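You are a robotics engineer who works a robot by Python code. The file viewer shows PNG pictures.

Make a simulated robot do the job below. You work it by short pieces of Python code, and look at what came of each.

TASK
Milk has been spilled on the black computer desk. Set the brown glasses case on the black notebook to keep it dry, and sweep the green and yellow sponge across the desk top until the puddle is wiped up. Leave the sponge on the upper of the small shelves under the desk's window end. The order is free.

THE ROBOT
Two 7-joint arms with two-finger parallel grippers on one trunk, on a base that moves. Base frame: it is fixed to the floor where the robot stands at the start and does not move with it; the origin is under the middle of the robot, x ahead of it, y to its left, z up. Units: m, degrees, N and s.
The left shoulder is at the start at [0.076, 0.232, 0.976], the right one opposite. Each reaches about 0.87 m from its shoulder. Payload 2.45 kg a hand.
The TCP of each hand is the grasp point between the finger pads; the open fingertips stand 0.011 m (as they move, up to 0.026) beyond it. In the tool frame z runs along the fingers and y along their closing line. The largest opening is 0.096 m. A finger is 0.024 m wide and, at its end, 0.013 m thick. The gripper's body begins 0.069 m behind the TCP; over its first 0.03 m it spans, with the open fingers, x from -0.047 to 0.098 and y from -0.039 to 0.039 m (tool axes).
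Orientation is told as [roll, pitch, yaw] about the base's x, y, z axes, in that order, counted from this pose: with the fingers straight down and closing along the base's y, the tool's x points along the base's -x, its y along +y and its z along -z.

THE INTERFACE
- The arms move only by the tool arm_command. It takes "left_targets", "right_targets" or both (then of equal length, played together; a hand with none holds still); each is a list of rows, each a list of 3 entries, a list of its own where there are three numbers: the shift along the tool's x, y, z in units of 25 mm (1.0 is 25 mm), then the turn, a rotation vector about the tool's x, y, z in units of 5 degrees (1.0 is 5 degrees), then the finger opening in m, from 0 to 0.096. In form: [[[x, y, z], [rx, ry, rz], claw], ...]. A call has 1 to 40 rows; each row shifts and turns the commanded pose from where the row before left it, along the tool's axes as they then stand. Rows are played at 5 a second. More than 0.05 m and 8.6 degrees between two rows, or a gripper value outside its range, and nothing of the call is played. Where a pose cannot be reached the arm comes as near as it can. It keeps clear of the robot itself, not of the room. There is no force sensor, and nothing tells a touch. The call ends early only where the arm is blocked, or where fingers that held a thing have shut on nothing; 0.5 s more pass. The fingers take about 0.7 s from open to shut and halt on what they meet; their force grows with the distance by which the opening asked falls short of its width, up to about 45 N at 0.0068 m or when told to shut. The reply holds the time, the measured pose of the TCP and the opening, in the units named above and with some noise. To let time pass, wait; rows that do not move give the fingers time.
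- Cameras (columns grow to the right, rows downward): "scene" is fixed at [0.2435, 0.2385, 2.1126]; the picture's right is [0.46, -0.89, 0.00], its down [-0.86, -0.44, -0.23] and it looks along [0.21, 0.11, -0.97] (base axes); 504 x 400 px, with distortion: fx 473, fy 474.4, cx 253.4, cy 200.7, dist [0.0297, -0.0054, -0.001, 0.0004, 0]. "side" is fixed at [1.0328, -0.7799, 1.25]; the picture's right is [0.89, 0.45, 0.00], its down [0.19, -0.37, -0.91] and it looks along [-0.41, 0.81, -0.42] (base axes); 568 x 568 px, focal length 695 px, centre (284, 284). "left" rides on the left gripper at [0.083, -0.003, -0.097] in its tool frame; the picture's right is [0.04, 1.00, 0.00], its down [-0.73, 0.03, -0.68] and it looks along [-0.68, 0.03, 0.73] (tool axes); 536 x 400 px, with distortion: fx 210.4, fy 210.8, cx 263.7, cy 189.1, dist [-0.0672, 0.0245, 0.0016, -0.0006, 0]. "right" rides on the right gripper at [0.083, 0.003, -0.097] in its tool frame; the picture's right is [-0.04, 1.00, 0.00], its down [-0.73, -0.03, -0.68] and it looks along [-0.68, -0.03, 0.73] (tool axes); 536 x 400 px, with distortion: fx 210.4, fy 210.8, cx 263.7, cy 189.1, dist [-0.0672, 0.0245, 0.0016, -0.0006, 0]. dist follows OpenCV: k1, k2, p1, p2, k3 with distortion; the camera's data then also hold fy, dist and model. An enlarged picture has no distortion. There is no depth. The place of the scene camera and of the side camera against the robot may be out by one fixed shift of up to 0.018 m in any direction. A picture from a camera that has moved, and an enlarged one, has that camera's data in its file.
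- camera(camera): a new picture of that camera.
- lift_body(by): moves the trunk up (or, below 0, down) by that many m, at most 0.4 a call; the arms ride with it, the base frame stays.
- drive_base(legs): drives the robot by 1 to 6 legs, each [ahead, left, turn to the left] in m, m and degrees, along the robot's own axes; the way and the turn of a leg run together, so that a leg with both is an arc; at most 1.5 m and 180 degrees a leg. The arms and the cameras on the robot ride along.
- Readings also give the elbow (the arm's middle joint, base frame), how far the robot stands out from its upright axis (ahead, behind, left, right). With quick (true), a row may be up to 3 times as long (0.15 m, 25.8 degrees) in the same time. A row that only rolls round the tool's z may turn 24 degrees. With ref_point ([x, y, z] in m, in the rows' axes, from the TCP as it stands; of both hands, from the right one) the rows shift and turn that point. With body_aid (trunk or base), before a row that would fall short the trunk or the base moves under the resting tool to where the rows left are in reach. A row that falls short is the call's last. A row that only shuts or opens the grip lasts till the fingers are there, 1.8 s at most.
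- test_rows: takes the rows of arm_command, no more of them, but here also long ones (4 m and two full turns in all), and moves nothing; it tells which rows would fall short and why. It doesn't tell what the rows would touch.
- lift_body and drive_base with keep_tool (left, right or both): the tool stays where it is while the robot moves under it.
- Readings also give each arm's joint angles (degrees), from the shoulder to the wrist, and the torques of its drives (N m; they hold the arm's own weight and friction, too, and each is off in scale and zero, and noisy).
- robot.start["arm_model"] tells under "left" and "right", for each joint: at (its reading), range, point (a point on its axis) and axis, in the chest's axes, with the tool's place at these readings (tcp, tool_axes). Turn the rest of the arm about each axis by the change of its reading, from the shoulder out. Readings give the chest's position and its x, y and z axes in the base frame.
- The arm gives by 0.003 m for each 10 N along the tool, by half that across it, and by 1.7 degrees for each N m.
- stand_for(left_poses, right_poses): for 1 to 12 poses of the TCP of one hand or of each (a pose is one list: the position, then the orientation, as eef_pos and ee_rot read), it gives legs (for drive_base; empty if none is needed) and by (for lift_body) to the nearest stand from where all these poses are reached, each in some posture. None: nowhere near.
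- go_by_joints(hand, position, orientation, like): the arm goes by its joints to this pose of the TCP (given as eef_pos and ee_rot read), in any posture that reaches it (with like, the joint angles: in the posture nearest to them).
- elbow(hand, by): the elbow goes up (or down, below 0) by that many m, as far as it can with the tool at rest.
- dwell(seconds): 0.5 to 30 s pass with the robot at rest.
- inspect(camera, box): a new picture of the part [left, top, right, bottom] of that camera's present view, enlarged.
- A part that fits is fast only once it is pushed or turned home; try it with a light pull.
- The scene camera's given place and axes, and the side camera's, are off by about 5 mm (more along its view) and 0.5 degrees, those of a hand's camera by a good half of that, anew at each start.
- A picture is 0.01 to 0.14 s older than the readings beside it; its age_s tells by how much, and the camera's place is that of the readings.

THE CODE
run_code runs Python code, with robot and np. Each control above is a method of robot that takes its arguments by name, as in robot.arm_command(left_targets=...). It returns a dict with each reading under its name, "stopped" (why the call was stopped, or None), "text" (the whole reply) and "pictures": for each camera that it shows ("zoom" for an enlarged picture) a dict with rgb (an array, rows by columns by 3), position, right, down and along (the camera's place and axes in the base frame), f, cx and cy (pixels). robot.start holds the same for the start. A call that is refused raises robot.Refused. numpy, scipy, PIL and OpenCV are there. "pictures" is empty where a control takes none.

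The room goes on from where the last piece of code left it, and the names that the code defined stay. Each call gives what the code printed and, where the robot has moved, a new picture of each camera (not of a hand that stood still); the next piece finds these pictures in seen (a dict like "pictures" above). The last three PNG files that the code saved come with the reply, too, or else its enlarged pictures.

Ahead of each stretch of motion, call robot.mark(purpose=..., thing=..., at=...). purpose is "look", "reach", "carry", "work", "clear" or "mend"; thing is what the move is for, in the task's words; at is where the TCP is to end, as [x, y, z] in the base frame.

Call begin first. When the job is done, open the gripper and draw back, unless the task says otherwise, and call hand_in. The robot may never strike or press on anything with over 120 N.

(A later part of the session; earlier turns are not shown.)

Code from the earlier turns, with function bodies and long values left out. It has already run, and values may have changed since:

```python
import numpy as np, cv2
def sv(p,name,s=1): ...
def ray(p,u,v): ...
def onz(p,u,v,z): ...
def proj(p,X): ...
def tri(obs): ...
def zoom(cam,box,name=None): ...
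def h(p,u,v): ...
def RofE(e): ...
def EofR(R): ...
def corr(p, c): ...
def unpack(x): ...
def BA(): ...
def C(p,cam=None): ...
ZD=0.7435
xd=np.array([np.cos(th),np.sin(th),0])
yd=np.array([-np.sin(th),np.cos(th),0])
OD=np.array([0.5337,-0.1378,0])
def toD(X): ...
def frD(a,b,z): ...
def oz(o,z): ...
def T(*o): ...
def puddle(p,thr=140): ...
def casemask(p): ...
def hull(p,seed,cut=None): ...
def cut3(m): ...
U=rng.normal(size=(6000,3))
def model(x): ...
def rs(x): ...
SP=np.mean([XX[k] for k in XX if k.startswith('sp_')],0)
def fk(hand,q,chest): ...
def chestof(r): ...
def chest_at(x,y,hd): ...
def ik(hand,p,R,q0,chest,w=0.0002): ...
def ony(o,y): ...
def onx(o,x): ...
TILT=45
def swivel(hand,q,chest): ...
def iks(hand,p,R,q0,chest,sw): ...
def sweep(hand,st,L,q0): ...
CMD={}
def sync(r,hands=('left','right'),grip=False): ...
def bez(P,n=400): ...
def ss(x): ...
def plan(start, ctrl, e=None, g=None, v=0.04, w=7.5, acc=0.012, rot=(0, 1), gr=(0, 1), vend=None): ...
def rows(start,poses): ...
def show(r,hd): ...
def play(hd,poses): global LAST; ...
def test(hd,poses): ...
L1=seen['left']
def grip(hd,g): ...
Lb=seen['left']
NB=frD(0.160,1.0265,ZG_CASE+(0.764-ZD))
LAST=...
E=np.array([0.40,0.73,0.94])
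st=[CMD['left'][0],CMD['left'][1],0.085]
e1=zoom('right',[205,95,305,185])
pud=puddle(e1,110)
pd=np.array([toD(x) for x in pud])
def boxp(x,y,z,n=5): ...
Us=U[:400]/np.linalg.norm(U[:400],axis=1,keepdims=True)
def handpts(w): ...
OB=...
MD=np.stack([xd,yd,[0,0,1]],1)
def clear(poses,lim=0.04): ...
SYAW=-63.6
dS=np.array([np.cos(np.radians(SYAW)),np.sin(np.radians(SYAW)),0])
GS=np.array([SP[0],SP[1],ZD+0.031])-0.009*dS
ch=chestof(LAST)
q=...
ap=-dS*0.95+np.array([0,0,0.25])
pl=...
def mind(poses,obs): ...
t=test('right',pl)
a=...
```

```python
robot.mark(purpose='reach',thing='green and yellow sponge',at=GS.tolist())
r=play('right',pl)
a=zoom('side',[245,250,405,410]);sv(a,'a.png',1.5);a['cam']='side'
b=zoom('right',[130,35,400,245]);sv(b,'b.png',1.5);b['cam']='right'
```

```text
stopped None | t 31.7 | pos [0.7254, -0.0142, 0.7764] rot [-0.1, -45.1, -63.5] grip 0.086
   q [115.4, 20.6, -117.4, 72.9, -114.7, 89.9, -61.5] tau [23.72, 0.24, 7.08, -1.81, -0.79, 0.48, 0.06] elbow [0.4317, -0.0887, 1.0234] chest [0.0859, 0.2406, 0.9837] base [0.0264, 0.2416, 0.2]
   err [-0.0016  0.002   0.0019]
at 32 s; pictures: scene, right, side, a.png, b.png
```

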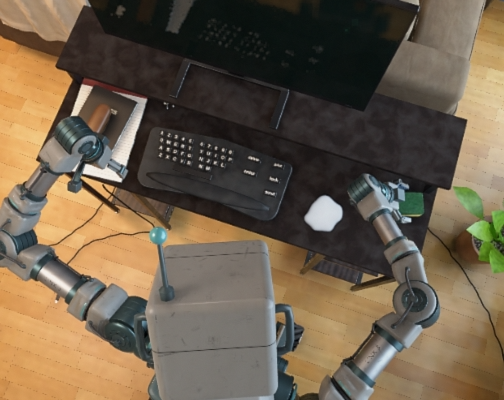

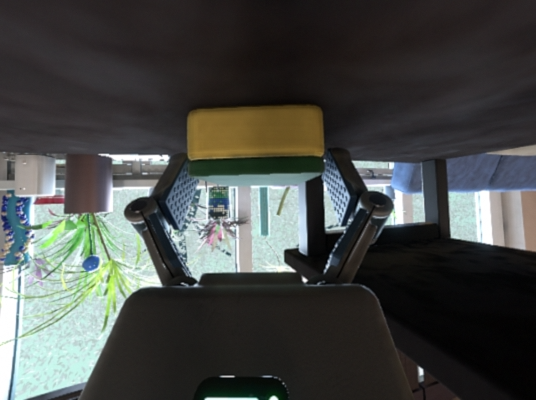

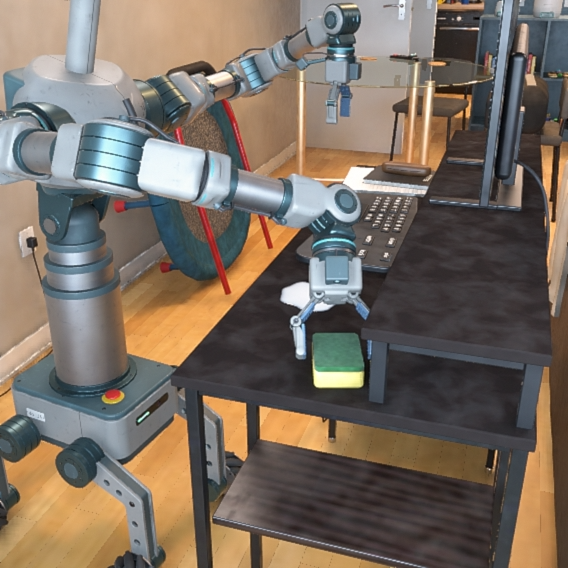

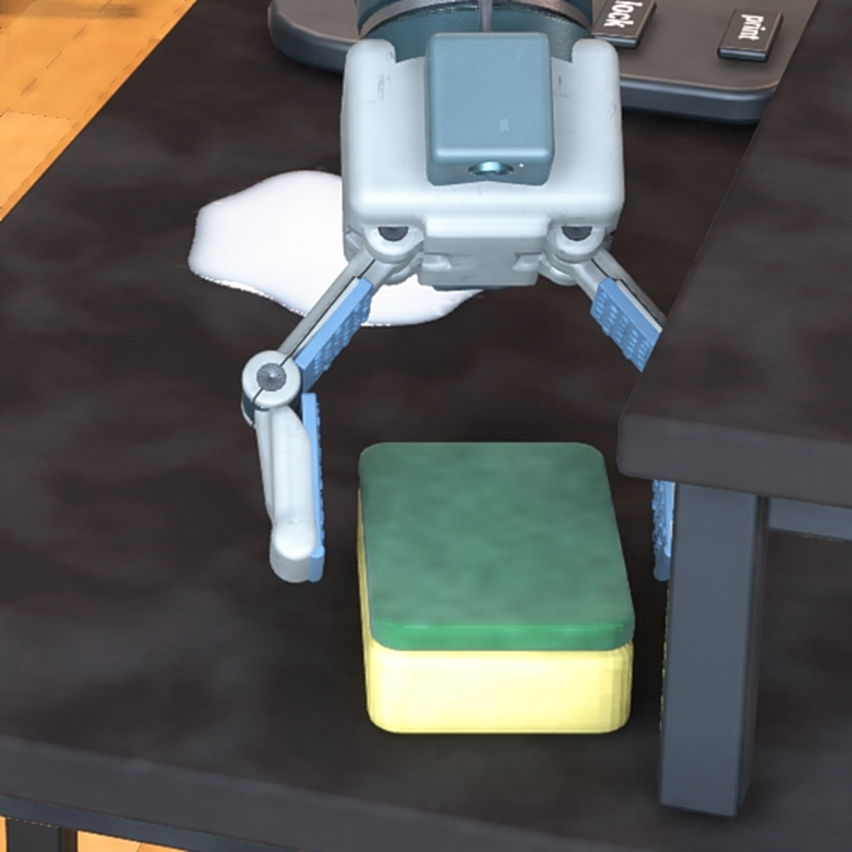

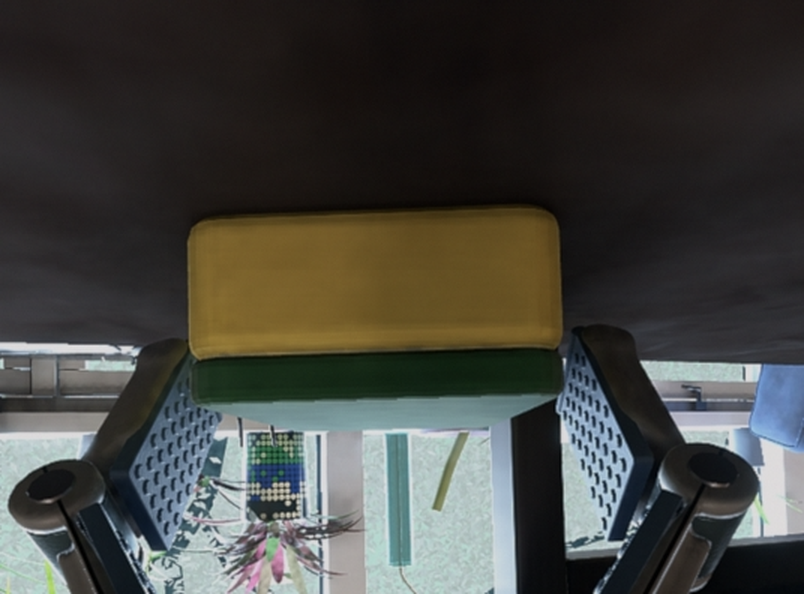

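```python
p1=CMD['right'][0]+np.array([0.0012,-0.0014,-0.0014]);R1=CMD['right'][1]
r=play('right',[[p1,R1,0.0]]*3)
a=zoom('side',[245,250,405,410]);sv(a,'a.png',1.5);a['cam']='side'
b=zoom('right',[130,35,400,245]);sv(b,'b.png',1.5);b['cam']='right';bgrip=b
```

```text
stopped None | t 33.3 | pos [0.7257, -0.0144, 0.7774] rot [0.1, -45.1, -63.7] grip 0.0218
   q [115.3, 20.4, -117.4, 72.3, -114.8, 89.8, -61.9] tau [17.37, -0.41, 4.55, -1.61, 0.08, -0.18, 0.05] elbow [0.43, -0.0856, 1.0249] chest [0.0837, 0.2425, 0.9836] base [0.0264, 0.2416, 0.2]
   err [-0.0025  0.0032  0.0043]
at 34 s; pictures: scene, right, side, a.png, b.png
```

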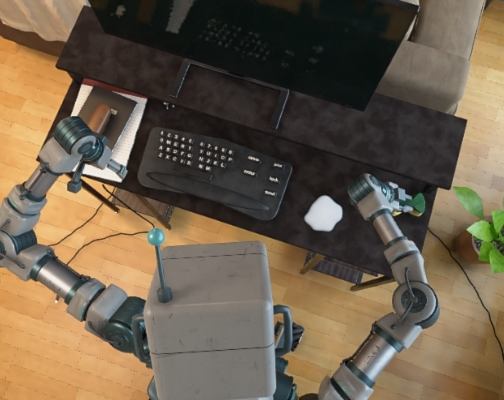

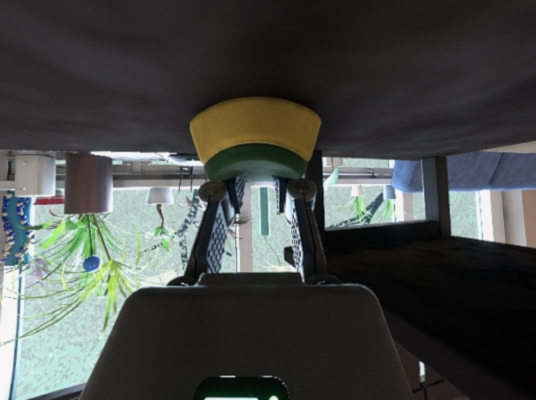

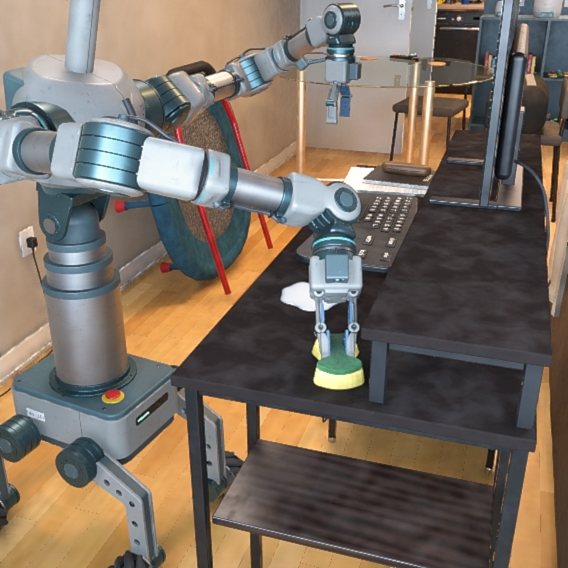

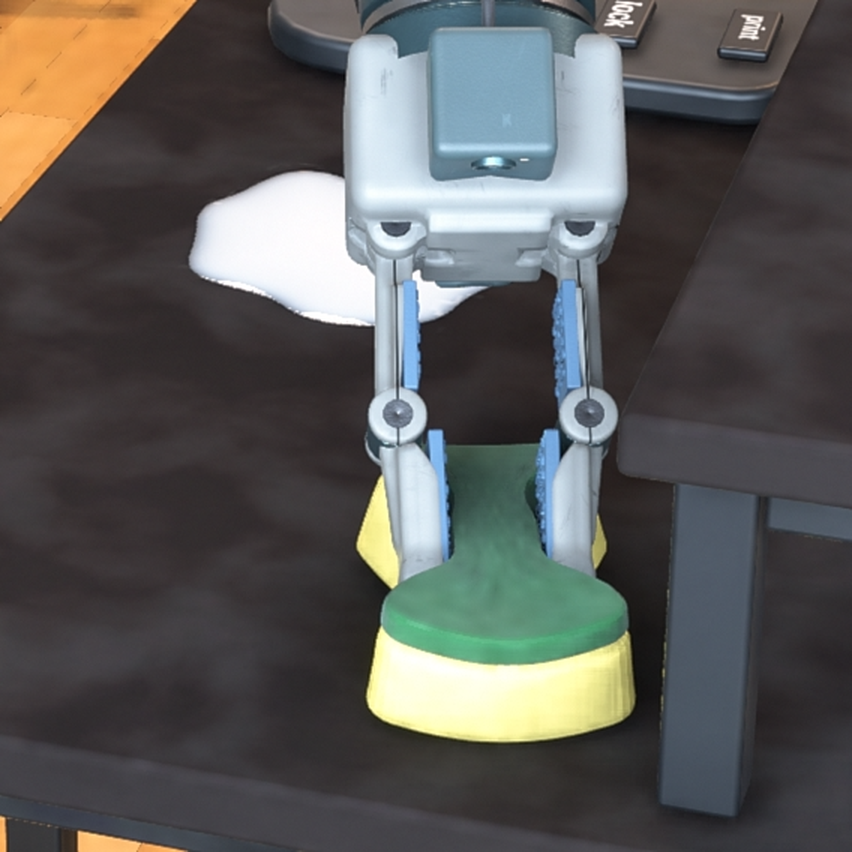

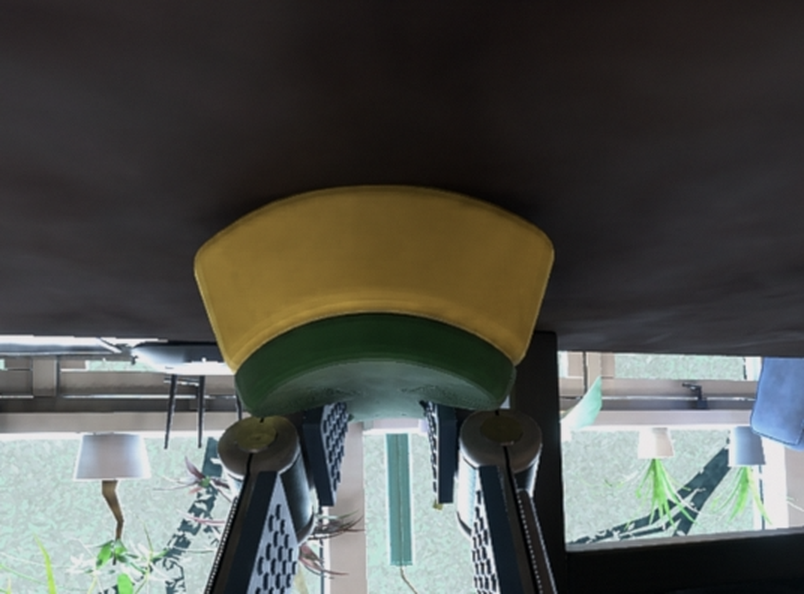

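```python
r=grip('right',0.045)
a=zoom('side',[245,250,405,410]);sv(a,'a.png',1.5);a['cam']='side'
b=zoom('right',[130,35,400,245]);sv(b,'b.png',1.5);b['cam']='right';bgrip=b
```

```text
stopped None | t 34.5 | pos [0.7264, -0.015, 0.7758] rot [-0.5, -45.1, -63.3] grip 0.0464
   q [115.2, 20.5, -117.4, 72.2, -114.6, 89.9, -62.1] tau [21.01, 1.04, 6.22, -1.89, -0.4, 0.18, 0.02] elbow [0.4321, -0.087, 1.0247] chest [0.0842, 0.2422, 0.9834] base [0.0263, 0.2416, 0.2]
   err [-0.0018  0.0026  0.0027]
at 34 s; pictures: scene, right, side, a.png, b.png
```

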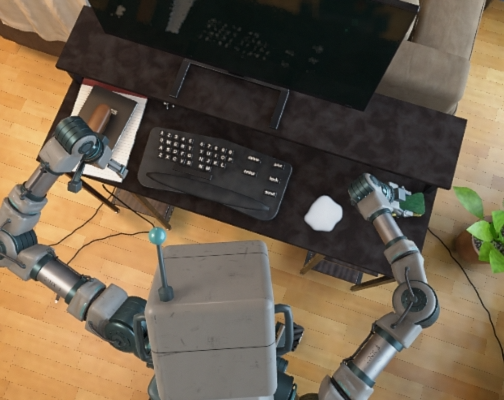

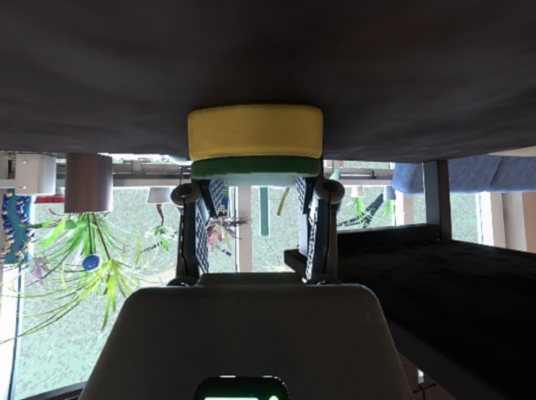

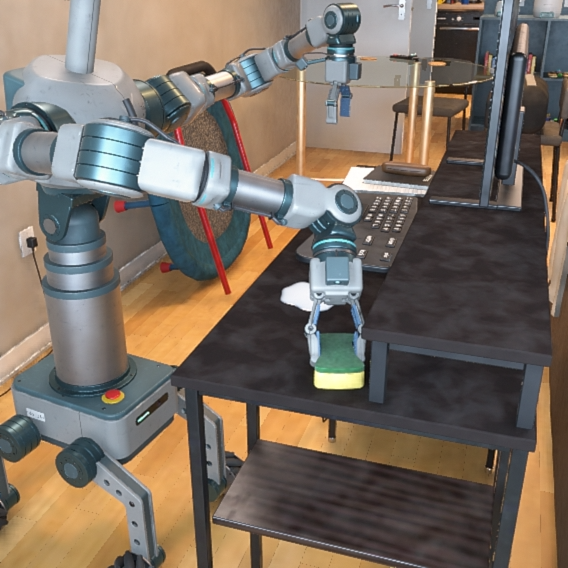

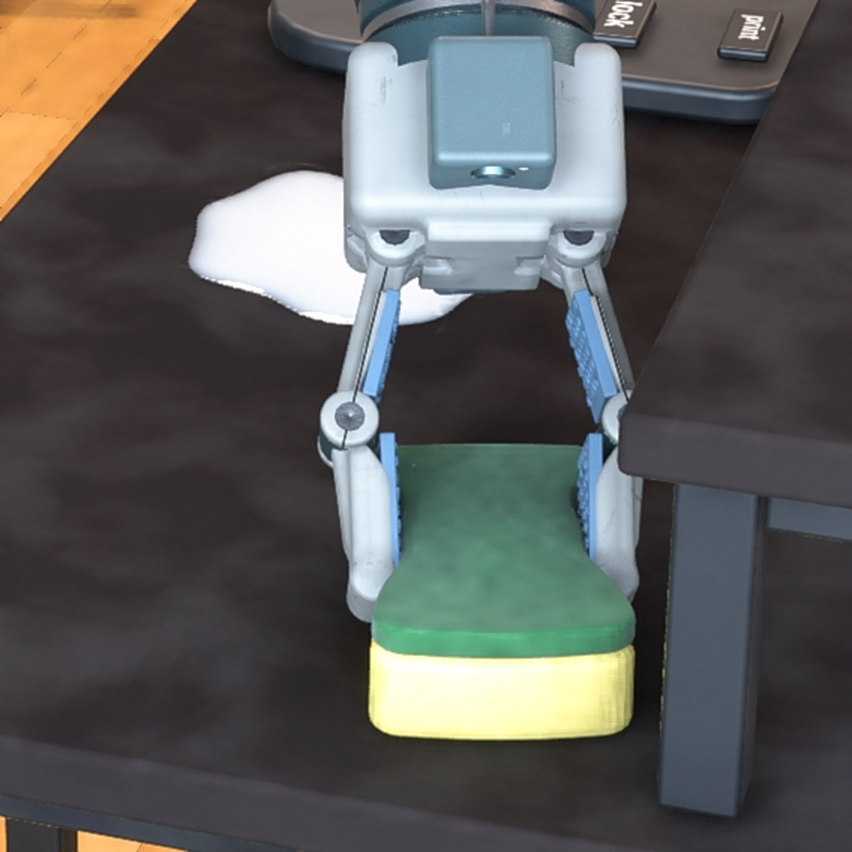

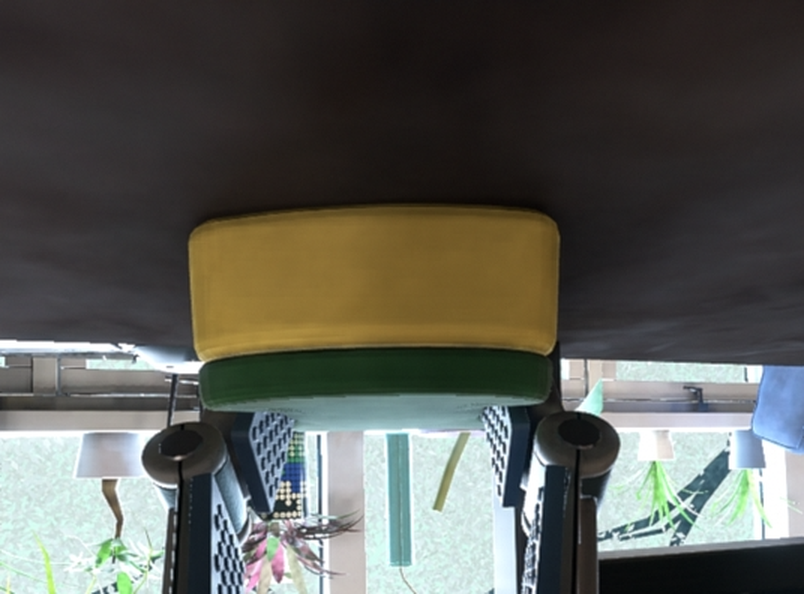

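```python
ZW=0.7733;OFF=0.011
def W(a,b,z=None): return frD(a-OFF,b,ZW if z is None else z)
p0=CMD['right'][0];W0=W(0.094,0.370)
pl=plan(CMD['right'],[p0+[0,0,0.03]-dS*0.005,p0+[0,0,0.04]-dS*0.06-xd*0.04,W(0.10,0.31,0.815),W0+[0,0,0.05],W0+[0,0,0.03],W0],e=[0,-TILT,8.58],v=0.03,w=6,acc=0.008,rot=(0.1,0.88),vend=0.004)
clear(pl)
t=test('right',pl)
if mind(pl,['riser','rleg'])>0.014 and 'every row is in reach' in t['text']:
    robot.mark(purpose='carry',thing='green and yellow sponge',at=W0.tolist())
    r=play('right',pl)
    a=zoom('side',[235,210,365,340]);sv(a,'a.png',1.5);a['cam']='side'
    b=zoom('right',[130,35,400,245]);sv(b,'b.png',1.5);b['cam']='right'
```

```text
{('body', 'riser'): (0.0214, 0), ('body', 'rrail'): (0.0314, 0), ('box', 'riser'): (0.0397, 0), ('cam', 'desk'): (0.0318, 0), ('fing', 'riser'): (0.0244, 1), ('fing', 'desk'): (0.0045, 20), ('fing', 'rrail'): (0.0195, 0), ('fing', 'kb'): (0.0055, 19), ('body', 'kb'): (0.036, 20)}
21 rows: every row is in reach
stopped None | t 38.9 | pos [0.5583, 0.2416, 0.777] rot [0.3, -44.9, 8.7] grip 0.0464
   q [120.9, 18.1, -115.4, 121.1, -135.2, 72.8, -71.2] tau [15.86, 1.71, 6.4, -0.55, -0.53, 0.02, -0.02] elbow [0.4246, -0.0747, 1.0591] chest [0.0837, 0.2424, 0.984] base [0.0264, 0.2416, 0.2]
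   err [-0.0023  0.0012  0.0037]
at 39 s; pictures: scene, right, side, a.png, b.png
```

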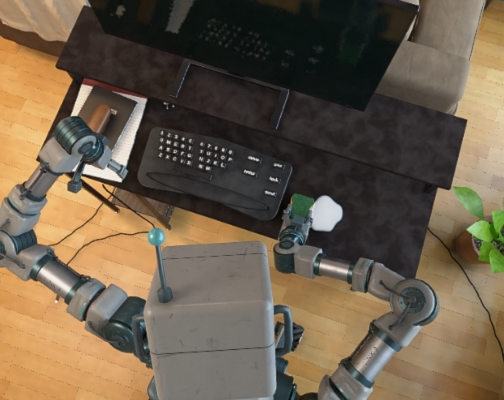

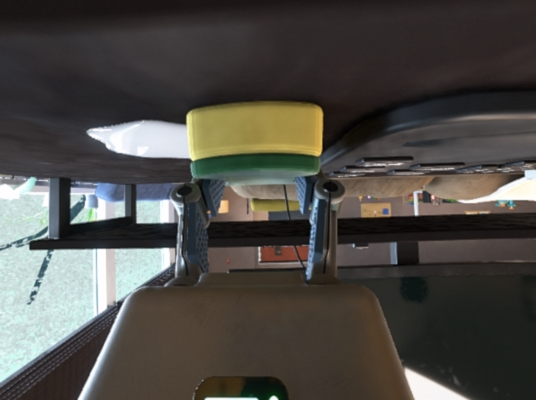

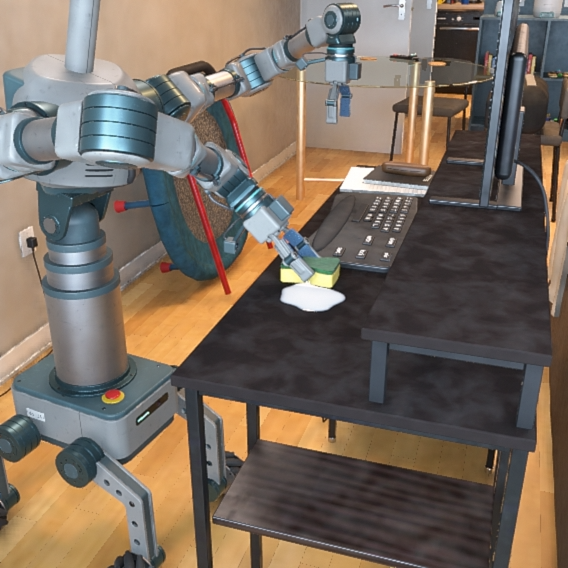

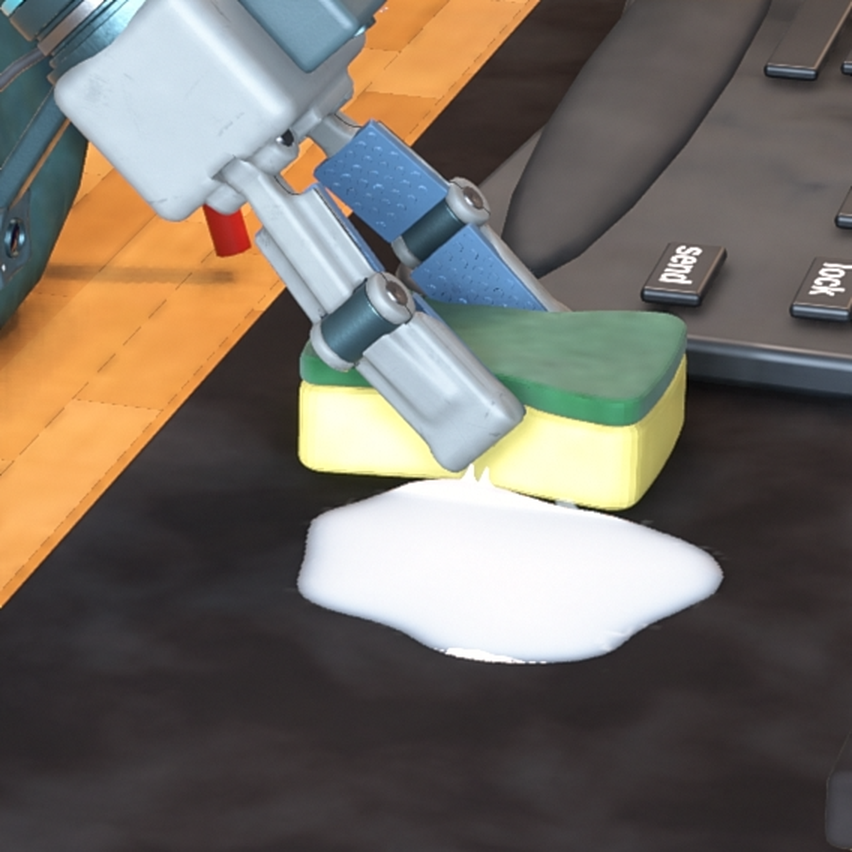

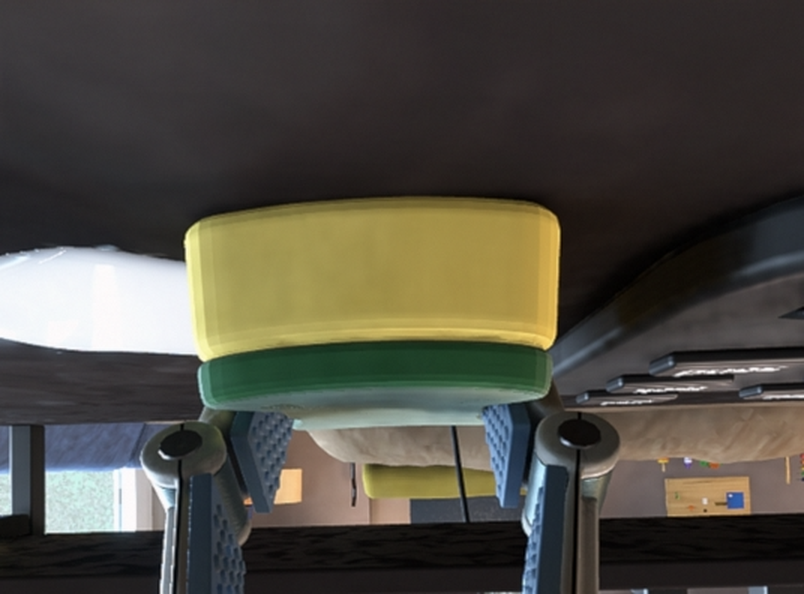

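```python
ZW=0.7703
W1=W(0.094,0.215)
robot.mark(purpose='work',thing='milk puddle',at=W1.tolist())
pl=plan(CMD['right'],[W1],v=0.01,acc=0.004)
for i,p in enumerate(pl): p[0][2]=ZW+(0.001 if i==0 else 0)
r=play('right',pl)
a=zoom('side',[235,225,365,355]);sv(a,'a.png',1.5);a['cam']='side'
b=zoom('right',[130,35,400,245]);sv(b,'b.png',1.5);b['cam']='right'
c=zoom('scene',[275,175,375,255]);sv(c,'c.png',1.5);c['cam']='scene'
```

```text
stopped None | t 43.0 | pos [0.5806, 0.0899, 0.7741] rot [0.6, -45.2, 8.7] grip 0.0464
   q [126.3, 44.1, -125.6, 128.5, -142.1, 59.0, -83.2] tau [13.48, -1.09, 5.03, -0.88, 0.03, 0.75, -0.03] elbow [0.3553, -0.212, 1.0608] chest [0.0834, 0.2424, 0.9837] base [0.0264, 0.2416, 0.2]
   err [-0.0031  0.0027  0.0038]
at 43 s; pictures: scene, right, side, a.png, b.png, c.png
```

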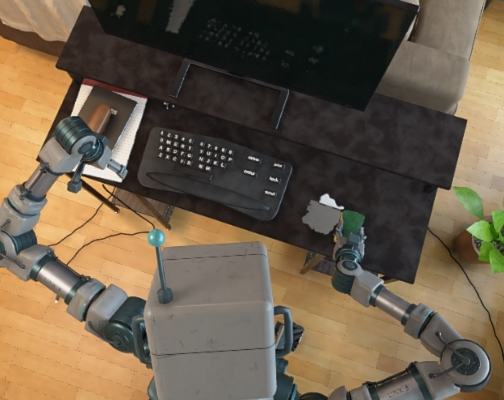

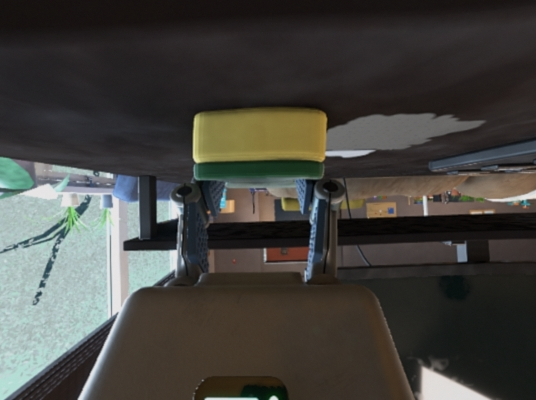

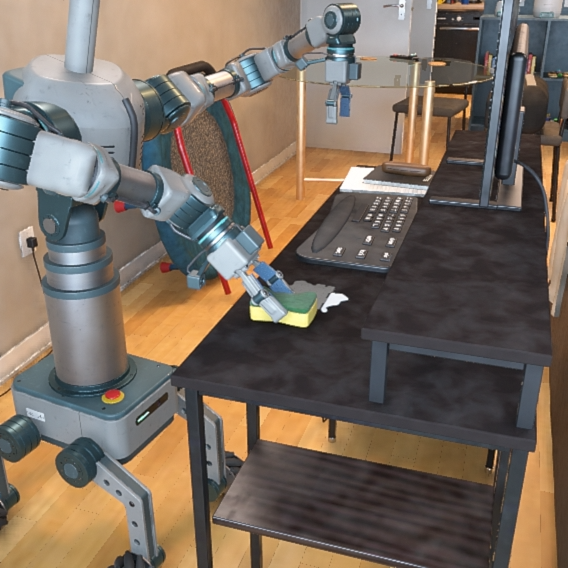

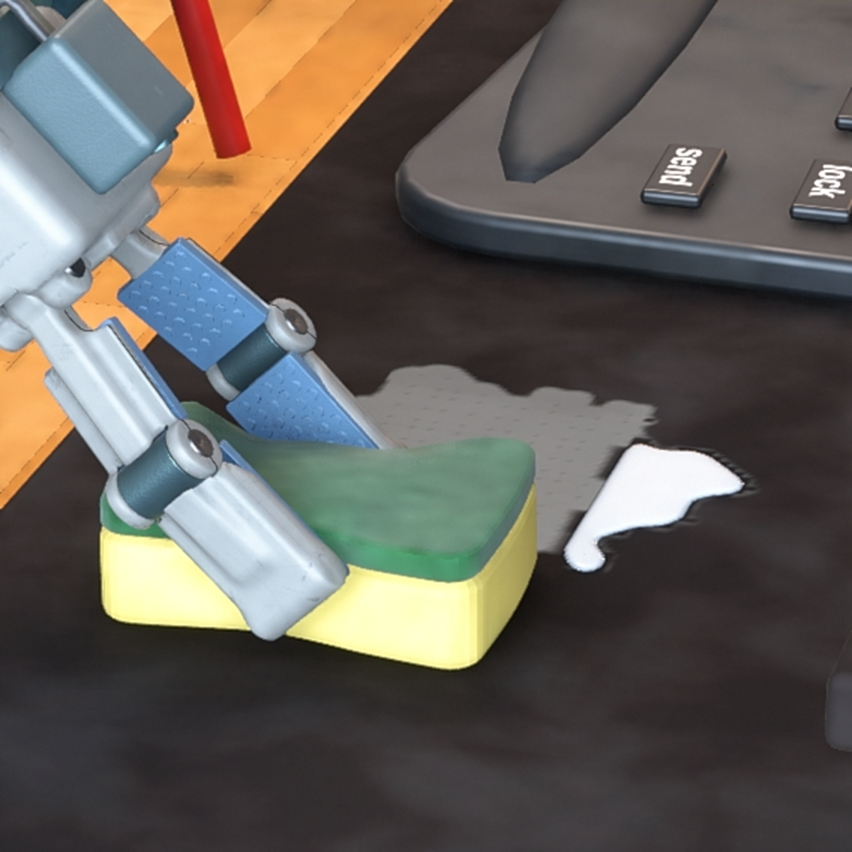

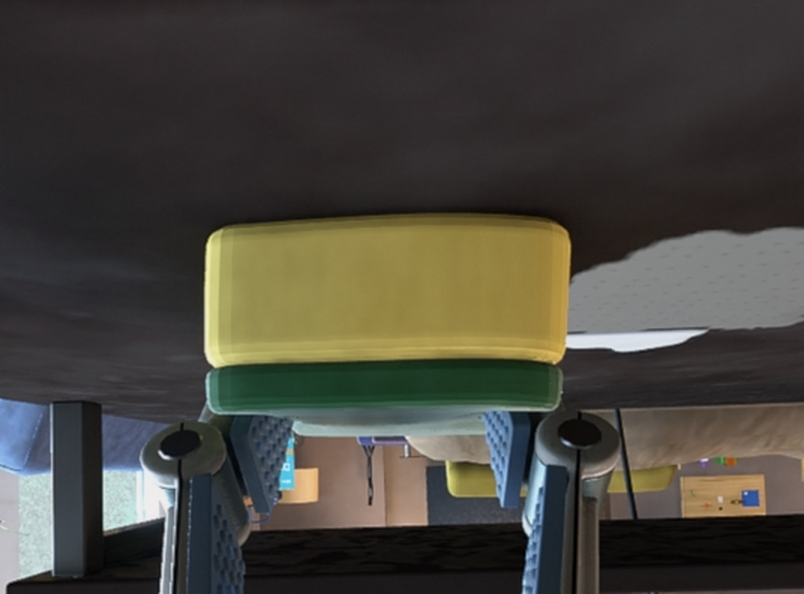

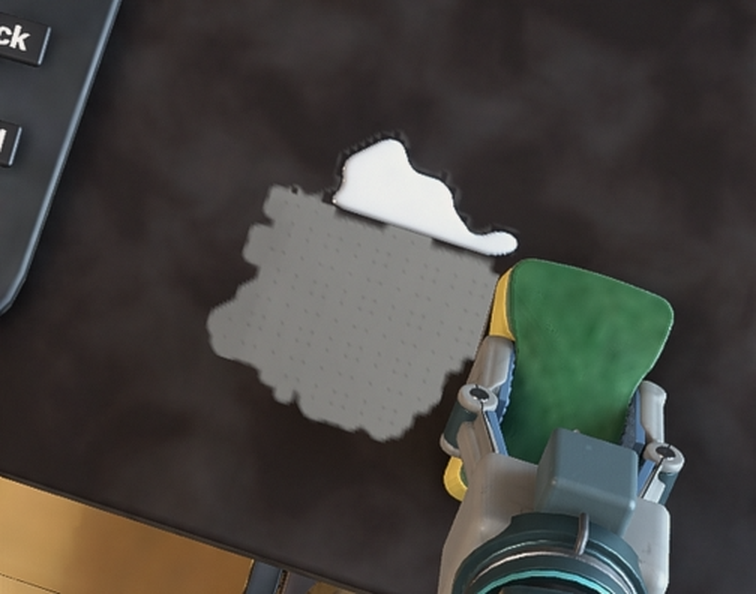

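```python
for uv in ((207,325),(390,438),(280,402),(275,187),(390,138),(517,243),(495,265)): print(toD(oz((c,uv[0]/1.5,uv[1]/1.5),ZD)))
def wipe(ab,v=0.012,acc=0.004,rad=0.012):
    p0,R,g=CMD['right'];P=np.array([p0]+[W(*x) for x in ab])
    L=np.r_[0,np.cumsum(np.linalg.norm(np.diff(P,axis=0),axis=1))];s=np.linspace(0,L[-1],int(L[-1]/0.001)+1)
    B=np.stack([np.interp(s,L,P[:,j]) for j in range(3)],1);k=int(rad/0.001)
    Bp=np.vstack([2*B[0]-B[k:0:-1],B,2*B[-1]-B[-2:-k-2:-1]]);B=np.stack([np.convolve(Bp[:,j],np.ones(2*k+1)/(2*k+1),'valid') for j in range(3)],1)
    M=np.r_[0,np.cumsum(np.linalg.norm(np.diff(B,axis=0),axis=1))];n=1
    while True:
        i=np.arange(n);st=np.minimum(np.minimum((i+.7)*acc,(n-i-.5)*acc),v)
        if st.sum()>=M[-1]: break
        n+=1
    m=np.cumsum(st)/st.sum()*M[-1]
    return [[np.array([np.interp(mi,M,B[:,j]) for j in range(3)]),R,g] for mi in m]
def looks():
    global a,b,c
    a=zoom('side',[235,225,365,355]);sv(a,'a.png',1.5);a['cam']='side'
    b=zoom('right',[130,35,536,245]);sv(b,'b.png',1.5);b['cam']='right'
    c=zoom('scene',[275,175,375,255]);sv(c,'c.png',1.5);c['cam']='scene'
pl=wipe([(0.142,0.207),(0.142,0.360),(0.096,0.364),(0.096,0.20)],v=0.012);print(len(pl))
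robot.mark(purpose='work',thing='milk puddle',at=pl[-1][0].tolist())
r=play('right',pl);looks()
```

```text
[0.0801 0.3561 0.7435]
[0.0593 0.2746 0.7435]
[0.0595 0.3198 0.7435]
[0.1425 0.3467 0.7435]
[0.1764 0.3087 0.7435]
[0.1508 0.2485 0.7435]
[0.1394 0.2544 0.7435]
36
stopped None | t 50.4 | pos [0.5852, 0.0759, 0.7738] rot [0.3, -45.1, 8.7] grip 0.0464
   q [124.6, 47.3, -123.7, 128.2, -141.9, 58.9, -87.0] tau [13.23, -0.43, 5.21, -0.88, -0.18, 0.66, -0.02] elbow [0.3449, -0.2286, 1.0467] chest [0.0834, 0.242, 0.9839] base [0.0264, 0.2416, 0.2]
   err [-0.0027  0.0033  0.0035]
at 50 s; pictures: scene, right, side, a.png, b.png, c.png
```

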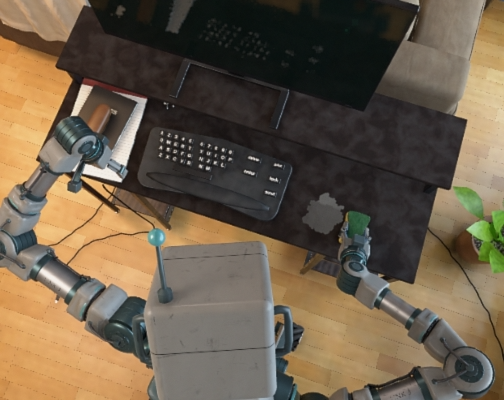

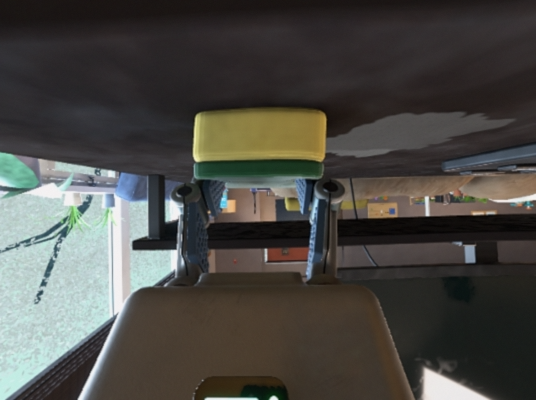

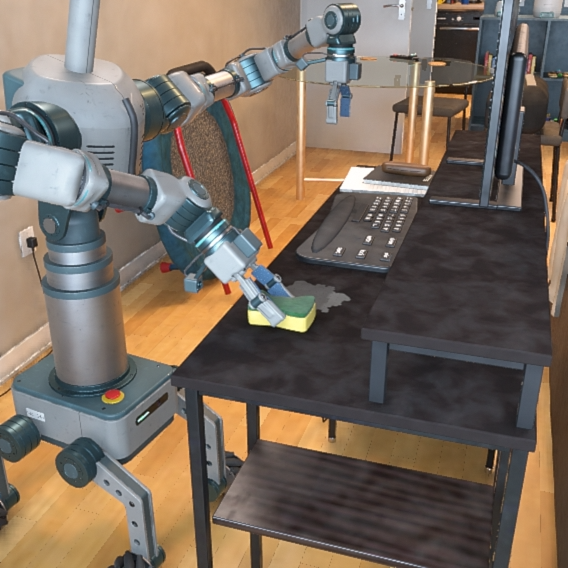

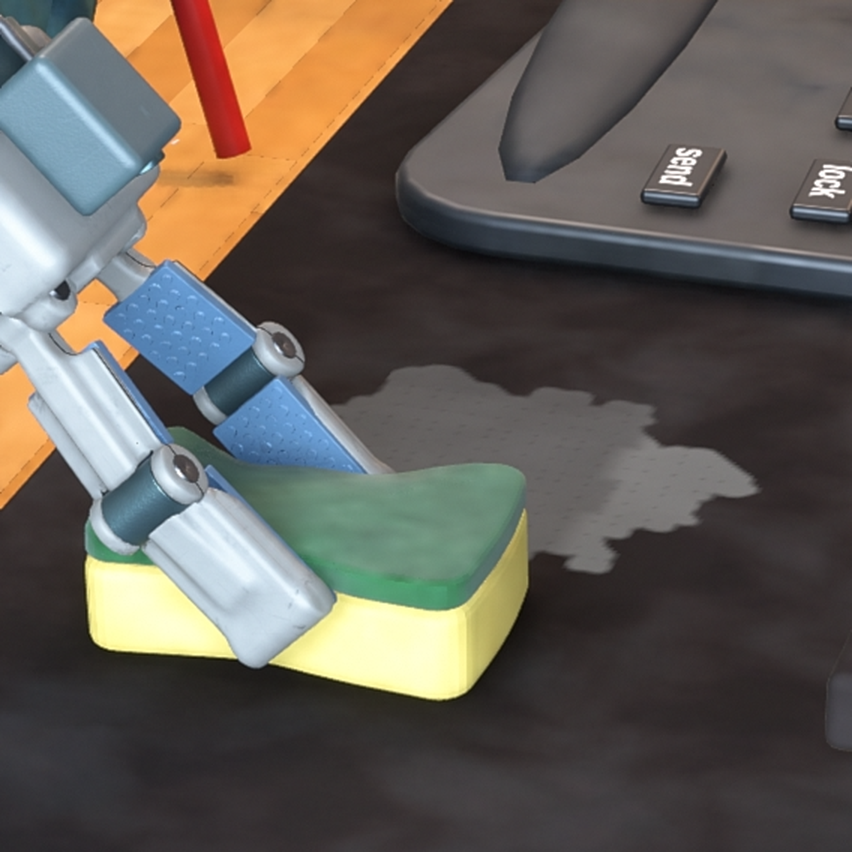

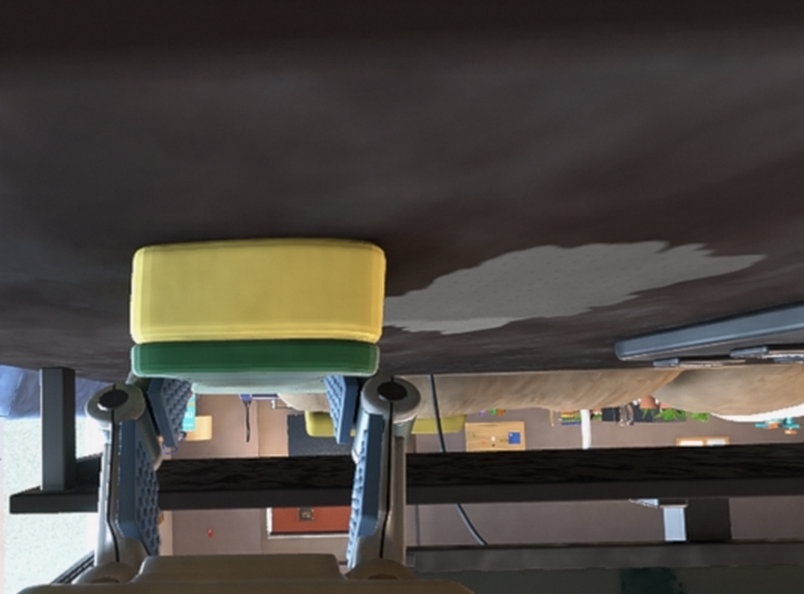

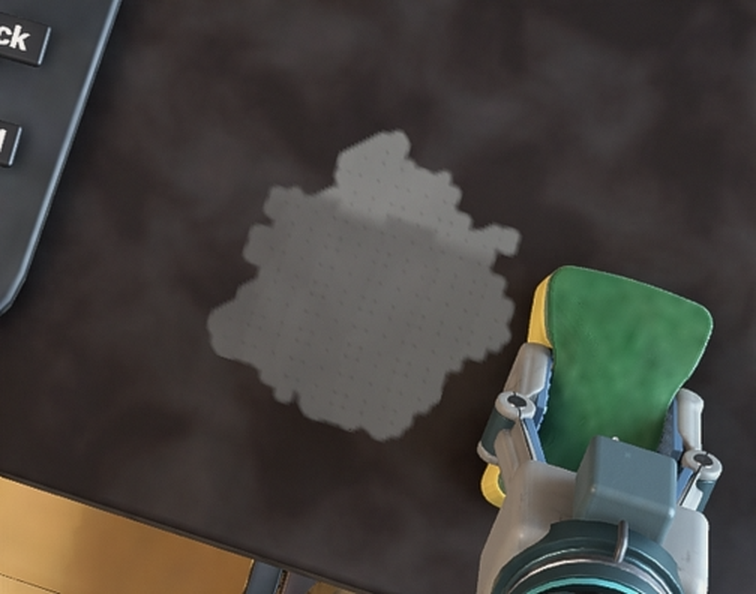

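```python
def prof(p):
    im=p['rgb'].astype(float).mean(2);o=[]
    for ab in ((0.07,0.29),(0.085,0.29),(0.10,0.29),(0.12,0.29),(0.135,0.29),(0.155,0.295),(0.165,0.31),(0.10,0.335),(0.11,0.26),(0.2,0.29),(0.12,0.39)):
        u,v=proj(C(p),frD(*ab,ZD))[0].round().astype(int);o.append(im[v-3:v+4,u-3:u+4].mean())
    return np.round(o,1)
print(prof(c))
r=robot.dwell(seconds=3);looks();print(prof(c))
```

```text
[ 95.   96.6  98.6 104.4 101.9 129.6 125.8  97.2  97.9  58.2  50.7]
[ 82.9  84.4  86.9  93.6  90.9 116.1 111.1  88.   85.8  59.6  52.2]
at 53 s; pictures: scene, side, a.png, b.png, c.png
```

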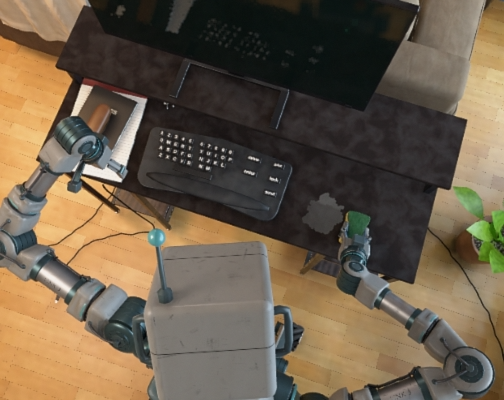

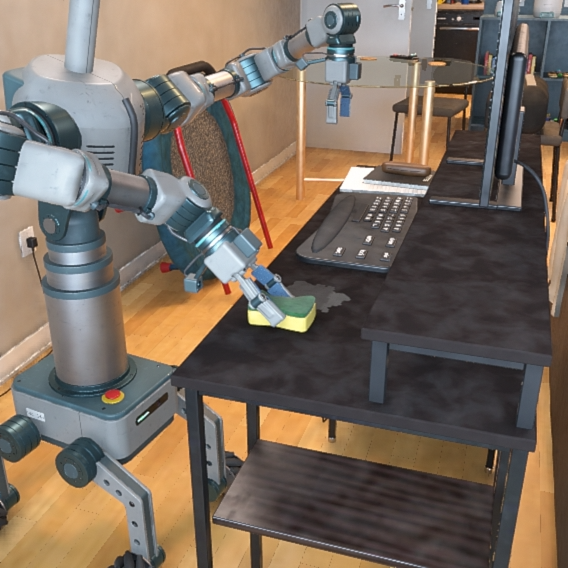

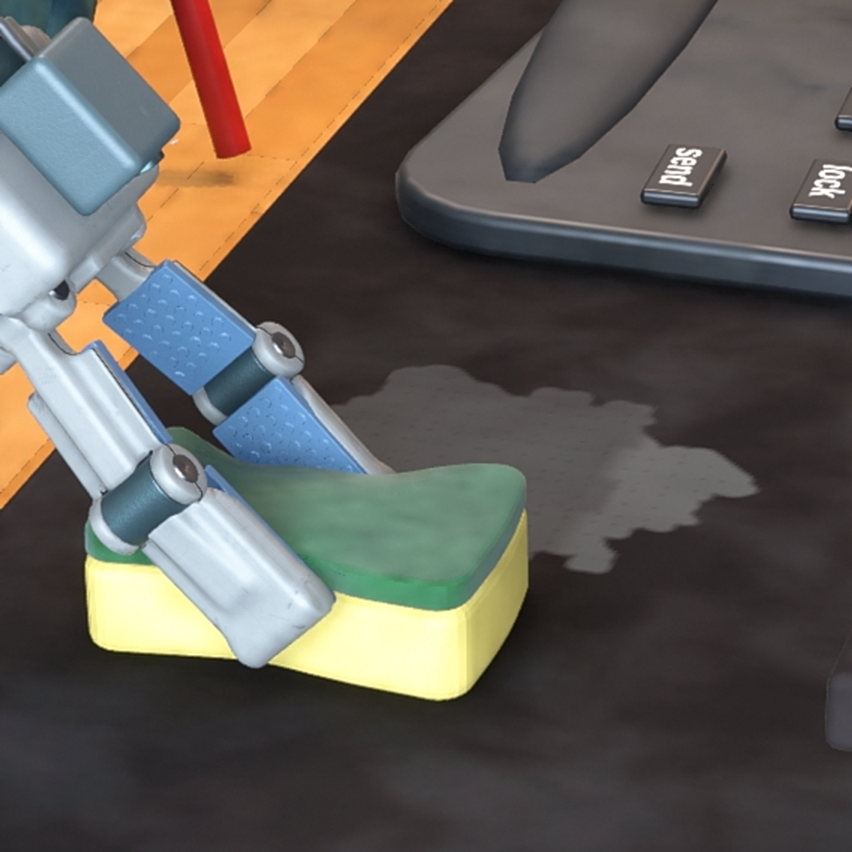

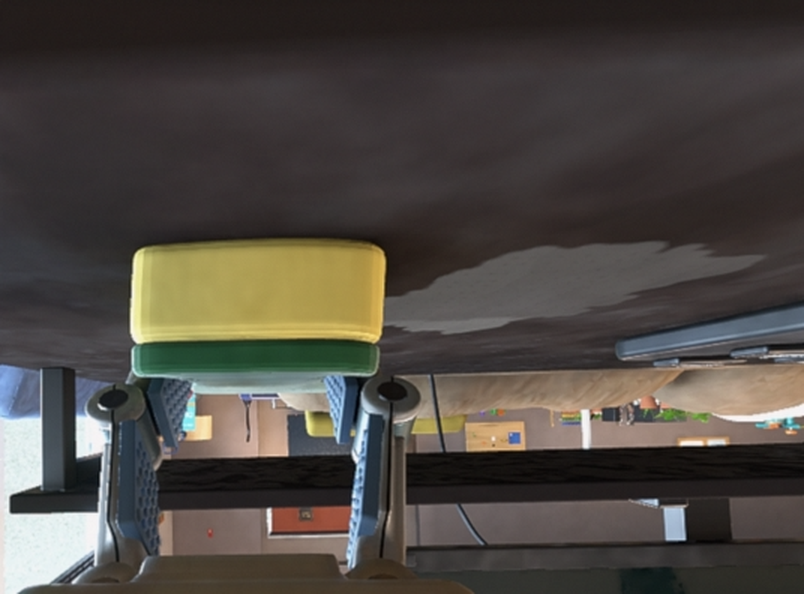

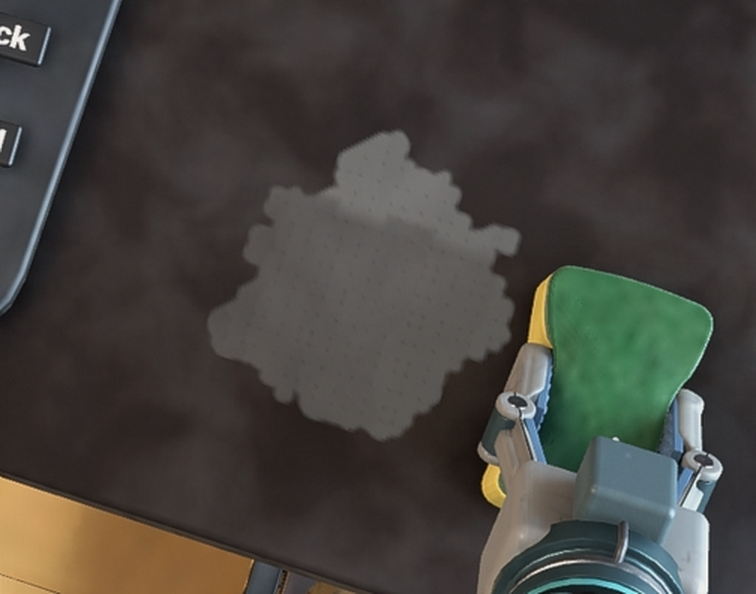

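```python
Lb['cam']='left'
print('chair feet',oz((L1,130,110),0),oz((L1,153,190),0))
def ontop(o,foot):
    oo,rr=ray(C(o[0]),o[1],o[2]);t=((foot-oo)[:2]@rr[:2])/(rr[:2]@rr[:2]);return oo+t*rr
f1=oz((L1,130,110),0);tp=ontop((L1,25,185),f1);sj=ontop((L1,70,152),f1);print(tp,sj,oz((L1,0,143),sj[2]))
ch=chestof(LAST);qn=np.array(LAST['right_joint angles']);print('swivel now',swivel('right',qn,ch))
ZS=0.4665;ZP=ZS+(0.7760-ZD)
for st in ((-0.12,0.22,0),(-0.15,0.22,0),(-0.14,0.28,0),(-0.15,0.15,0)):
    ch=chest_at(*st);print(st)
    for nm,p,e in (('out',W(-0.08,0.17,0.78),[0,-40,8.6]),('mid',W(-0.09,0.15,0.65),[0,-40,8.6]),('low',W(-0.05,0.145,0.56),[0,-42,8.6]),('low45',W(-0.05,0.145,0.56),[0,-45,8.6]),('in',W(0.02,0.145,0.53),[0,-45,8.6]),('shelf',W(0.11,0.145,ZP),[0,-45,8.6])):
        o=[];q=qn.copy()
        for sw in (120,100,80):
            q,e_=iks('right',p,RofE(e),q,ch,sw);o.append(str(q.round(0).astype(int)))
        print('  ',nm,*o)
```

```text
chair feet [ 0.0924 -0.3446  0.    ] [ 0.1586 -0.8149  0.    ]
[ 0.0762 -0.3285  0.5036] [ 0.0792 -0.3317  0.3509] [-0.105  -0.3518  0.3509]
swivel now 111.09694239237463
(-0.12, 0.22, 0)
   out [ 140   48 -138  129 -133   49  -90] [ 116   58 -109  129 -132   63 -105] [  83   58  -71  129 -134   77 -118]
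   mid [ 118   49 -138  122 -158   48  -80] [  93   59 -107  122 -153   56 -100] [  61   58  -69  122 -153   64 -119]
   low [ 100   43 -132  105 -169   43  -75] [  81   51 -104  105 -164   47  -97] [  57   50  -72  105 -162   51 -118]
   low45 [  99   44 -132  105 -175   44  -70] [  79   51 -104  105 -170   47  -93] [  55   50  -72  105 -167   50 -115]
   in [  94   35 -127   87 -170   35  -74] [  79   41 -103   87 -165   38  -97] [  62   41  -76   87 -163   42 -118]
   shelf [  87   22 -123   55 -155   19  -88] [  78   25 -102   55 -151   24 -111] [  68   25  -80   55 -151   28 -130]
(-0.15, 0.22, 0)
   out [ 138   46 -136  123 -130   47  -94] [ 115   55 -108  123 -130   61 -108] [  85   55  -73  123 -133   75 -121]
   mid [ 117   47 -136  117 -154   45  -83] [  94   56 -106  117 -150   53 -103] [  65   55  -71  117 -150   62 -121]
   low [ 100   41 -130   99 -165   39  -77] [  82   48 -103   99 -160   44 -100] [  60   47  -74   99 -159   49 -121]
   low45 [  99   42 -130   99 -172   40  -73] [  81   48 -103   99 -167   43  -96] [  59   48  -73   99 -164   48 -117]
   in [  94   33 -126   79 -166   30  -77] [  80   38 -102   79 -161   34 -101] [  65   38  -77   79 -159   39 -122]
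   shelf [  85   16 -122   41 -135   13 -108] [  78   19 -101   41 -136   19 -127] [  71   19  -80   41 -140   23 -142]
(-0.14, 0.28, 0)
   out [ 145   54 -145  124 -129   41 -101] [ 118   65 -112  124 -128   56 -116] [  78   64  -64  124 -130   70 -129]
   mid [ 120   57 -139  117 -155   39  -89] [  90   66 -102  117 -148   48 -112] [  53   62  -57  117 -146   57 -131]
   low [  99   50 -129  100 -167   34  -82] [  77   56  -97  100 -159   38 -108] [  52   53  -63  100 -155   45 -130]
   low45 [  98   51 -129  100 -175   35  -77] [  75   56  -96  100 -165   38 -103] [  50   54  -62  100 -159   42 -127]
   in [  93   40 -124   81 -169   26  -80] [  77   45  -98   81 -159   30 -108] [  59   44  -70   81 -154   35 -131]
   shelf [  85   24 -120   45 -137   11 -110] [  77   26  -98   45 -132   16 -135] [  69   26  -76   45 -135   22 -151]
(-0.15, 0.15, 0)
   out [ 132   36 -129  121 -129   53  -86] [ 113   44 -105  121 -131   67 -100] [  89   44  -78  121 -136   80 -113]
   mid [ 115   36 -133  116 -152   52  -76] [  97   45 -109  116 -151   60  -94] [  73   46  -81  116 -153   68 -112]
   low [ 101   31 -131   98 -162   45  -72] [  86   38 -108   98 -161   50  -92] [  67   40  -83   98 -162   55 -111]
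   low45 [ 100   31 -131   99 -168   47  -68] [  85   38 -109   99 -167   50  -89] [  66   40  -83   99 -167   54 -108]
   in [  94   24 -128   78 -162   36  -74] [  82   29 -107   78 -161   40  -95] [  69   30  -84   78 -163   44 -113]
   shelf [  85    8 -124   38 -135   17 -103] [  79   11 -104   38 -140   22 -118] [  73   11  -84   38 -147   26 -131]
at 53 s; pictures: none, as the robot has not moved
```

```python
PS=W(0.115,0.145,ZP)
robot.mark(purpose='carry',thing='green and yellow sponge',at=PS.tolist())
p0=CMD['right'][0]
pl=plan(CMD['right'],[p0+[0,0,0.03],W(0.096,0.185,0.805)],v=0.02,acc=0.006)
r=play('right',pl)
if not r['stopped'] and r['right_grip_width']>0.0455:
    r=robot.drive_base(legs=[[-0.178,-0.015,0]]);LAST=r;sync(r);show(r,'right')
    a=zoom('side',[140,220,365,445]);sv(a,'a.png',1.5);a['cam']='side'
    c=zoom('scene',[265,165,435,300]);sv(c,'c.png',2);c['cam']='scene'
```

```text
stopped None | t 54.8 | pos [0.5877, 0.0594, 0.8074] rot [0.1, -44.8, 8.7] grip 0.0461
   q [129.6, 50.6, -122.9, 128.8, -135.2, 58.2, -92.8] tau [15.7, -2.6, 8.35, -0.71, -0.84, -0.01, 0.06] elbow [0.3253, -0.24, 1.0611] chest [0.0859, 0.2407, 0.9834] base [0.0264, 0.2416, 0.2]
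   err [-0.0024  0.0016  0.0024]
stopped None | t 56.8 | pos [0.4064, 0.045, 0.8064] rot [0.1, -44.8, 8.7] grip 0.0461
   q [129.5, 50.6, -122.9, 128.8, -135.2, 58.2, -92.7] tau [15.66, -1.96, 8.55, -0.58, -0.79, -0.14, -0.06] elbow [0.1456, -0.2558, 1.0602] chest [-0.0965, 0.2255, 0.9839] base [-0.1551, 0.2235, 0.4]
at 57 s; pictures: scene, right, left, side, a.png, c.png
```

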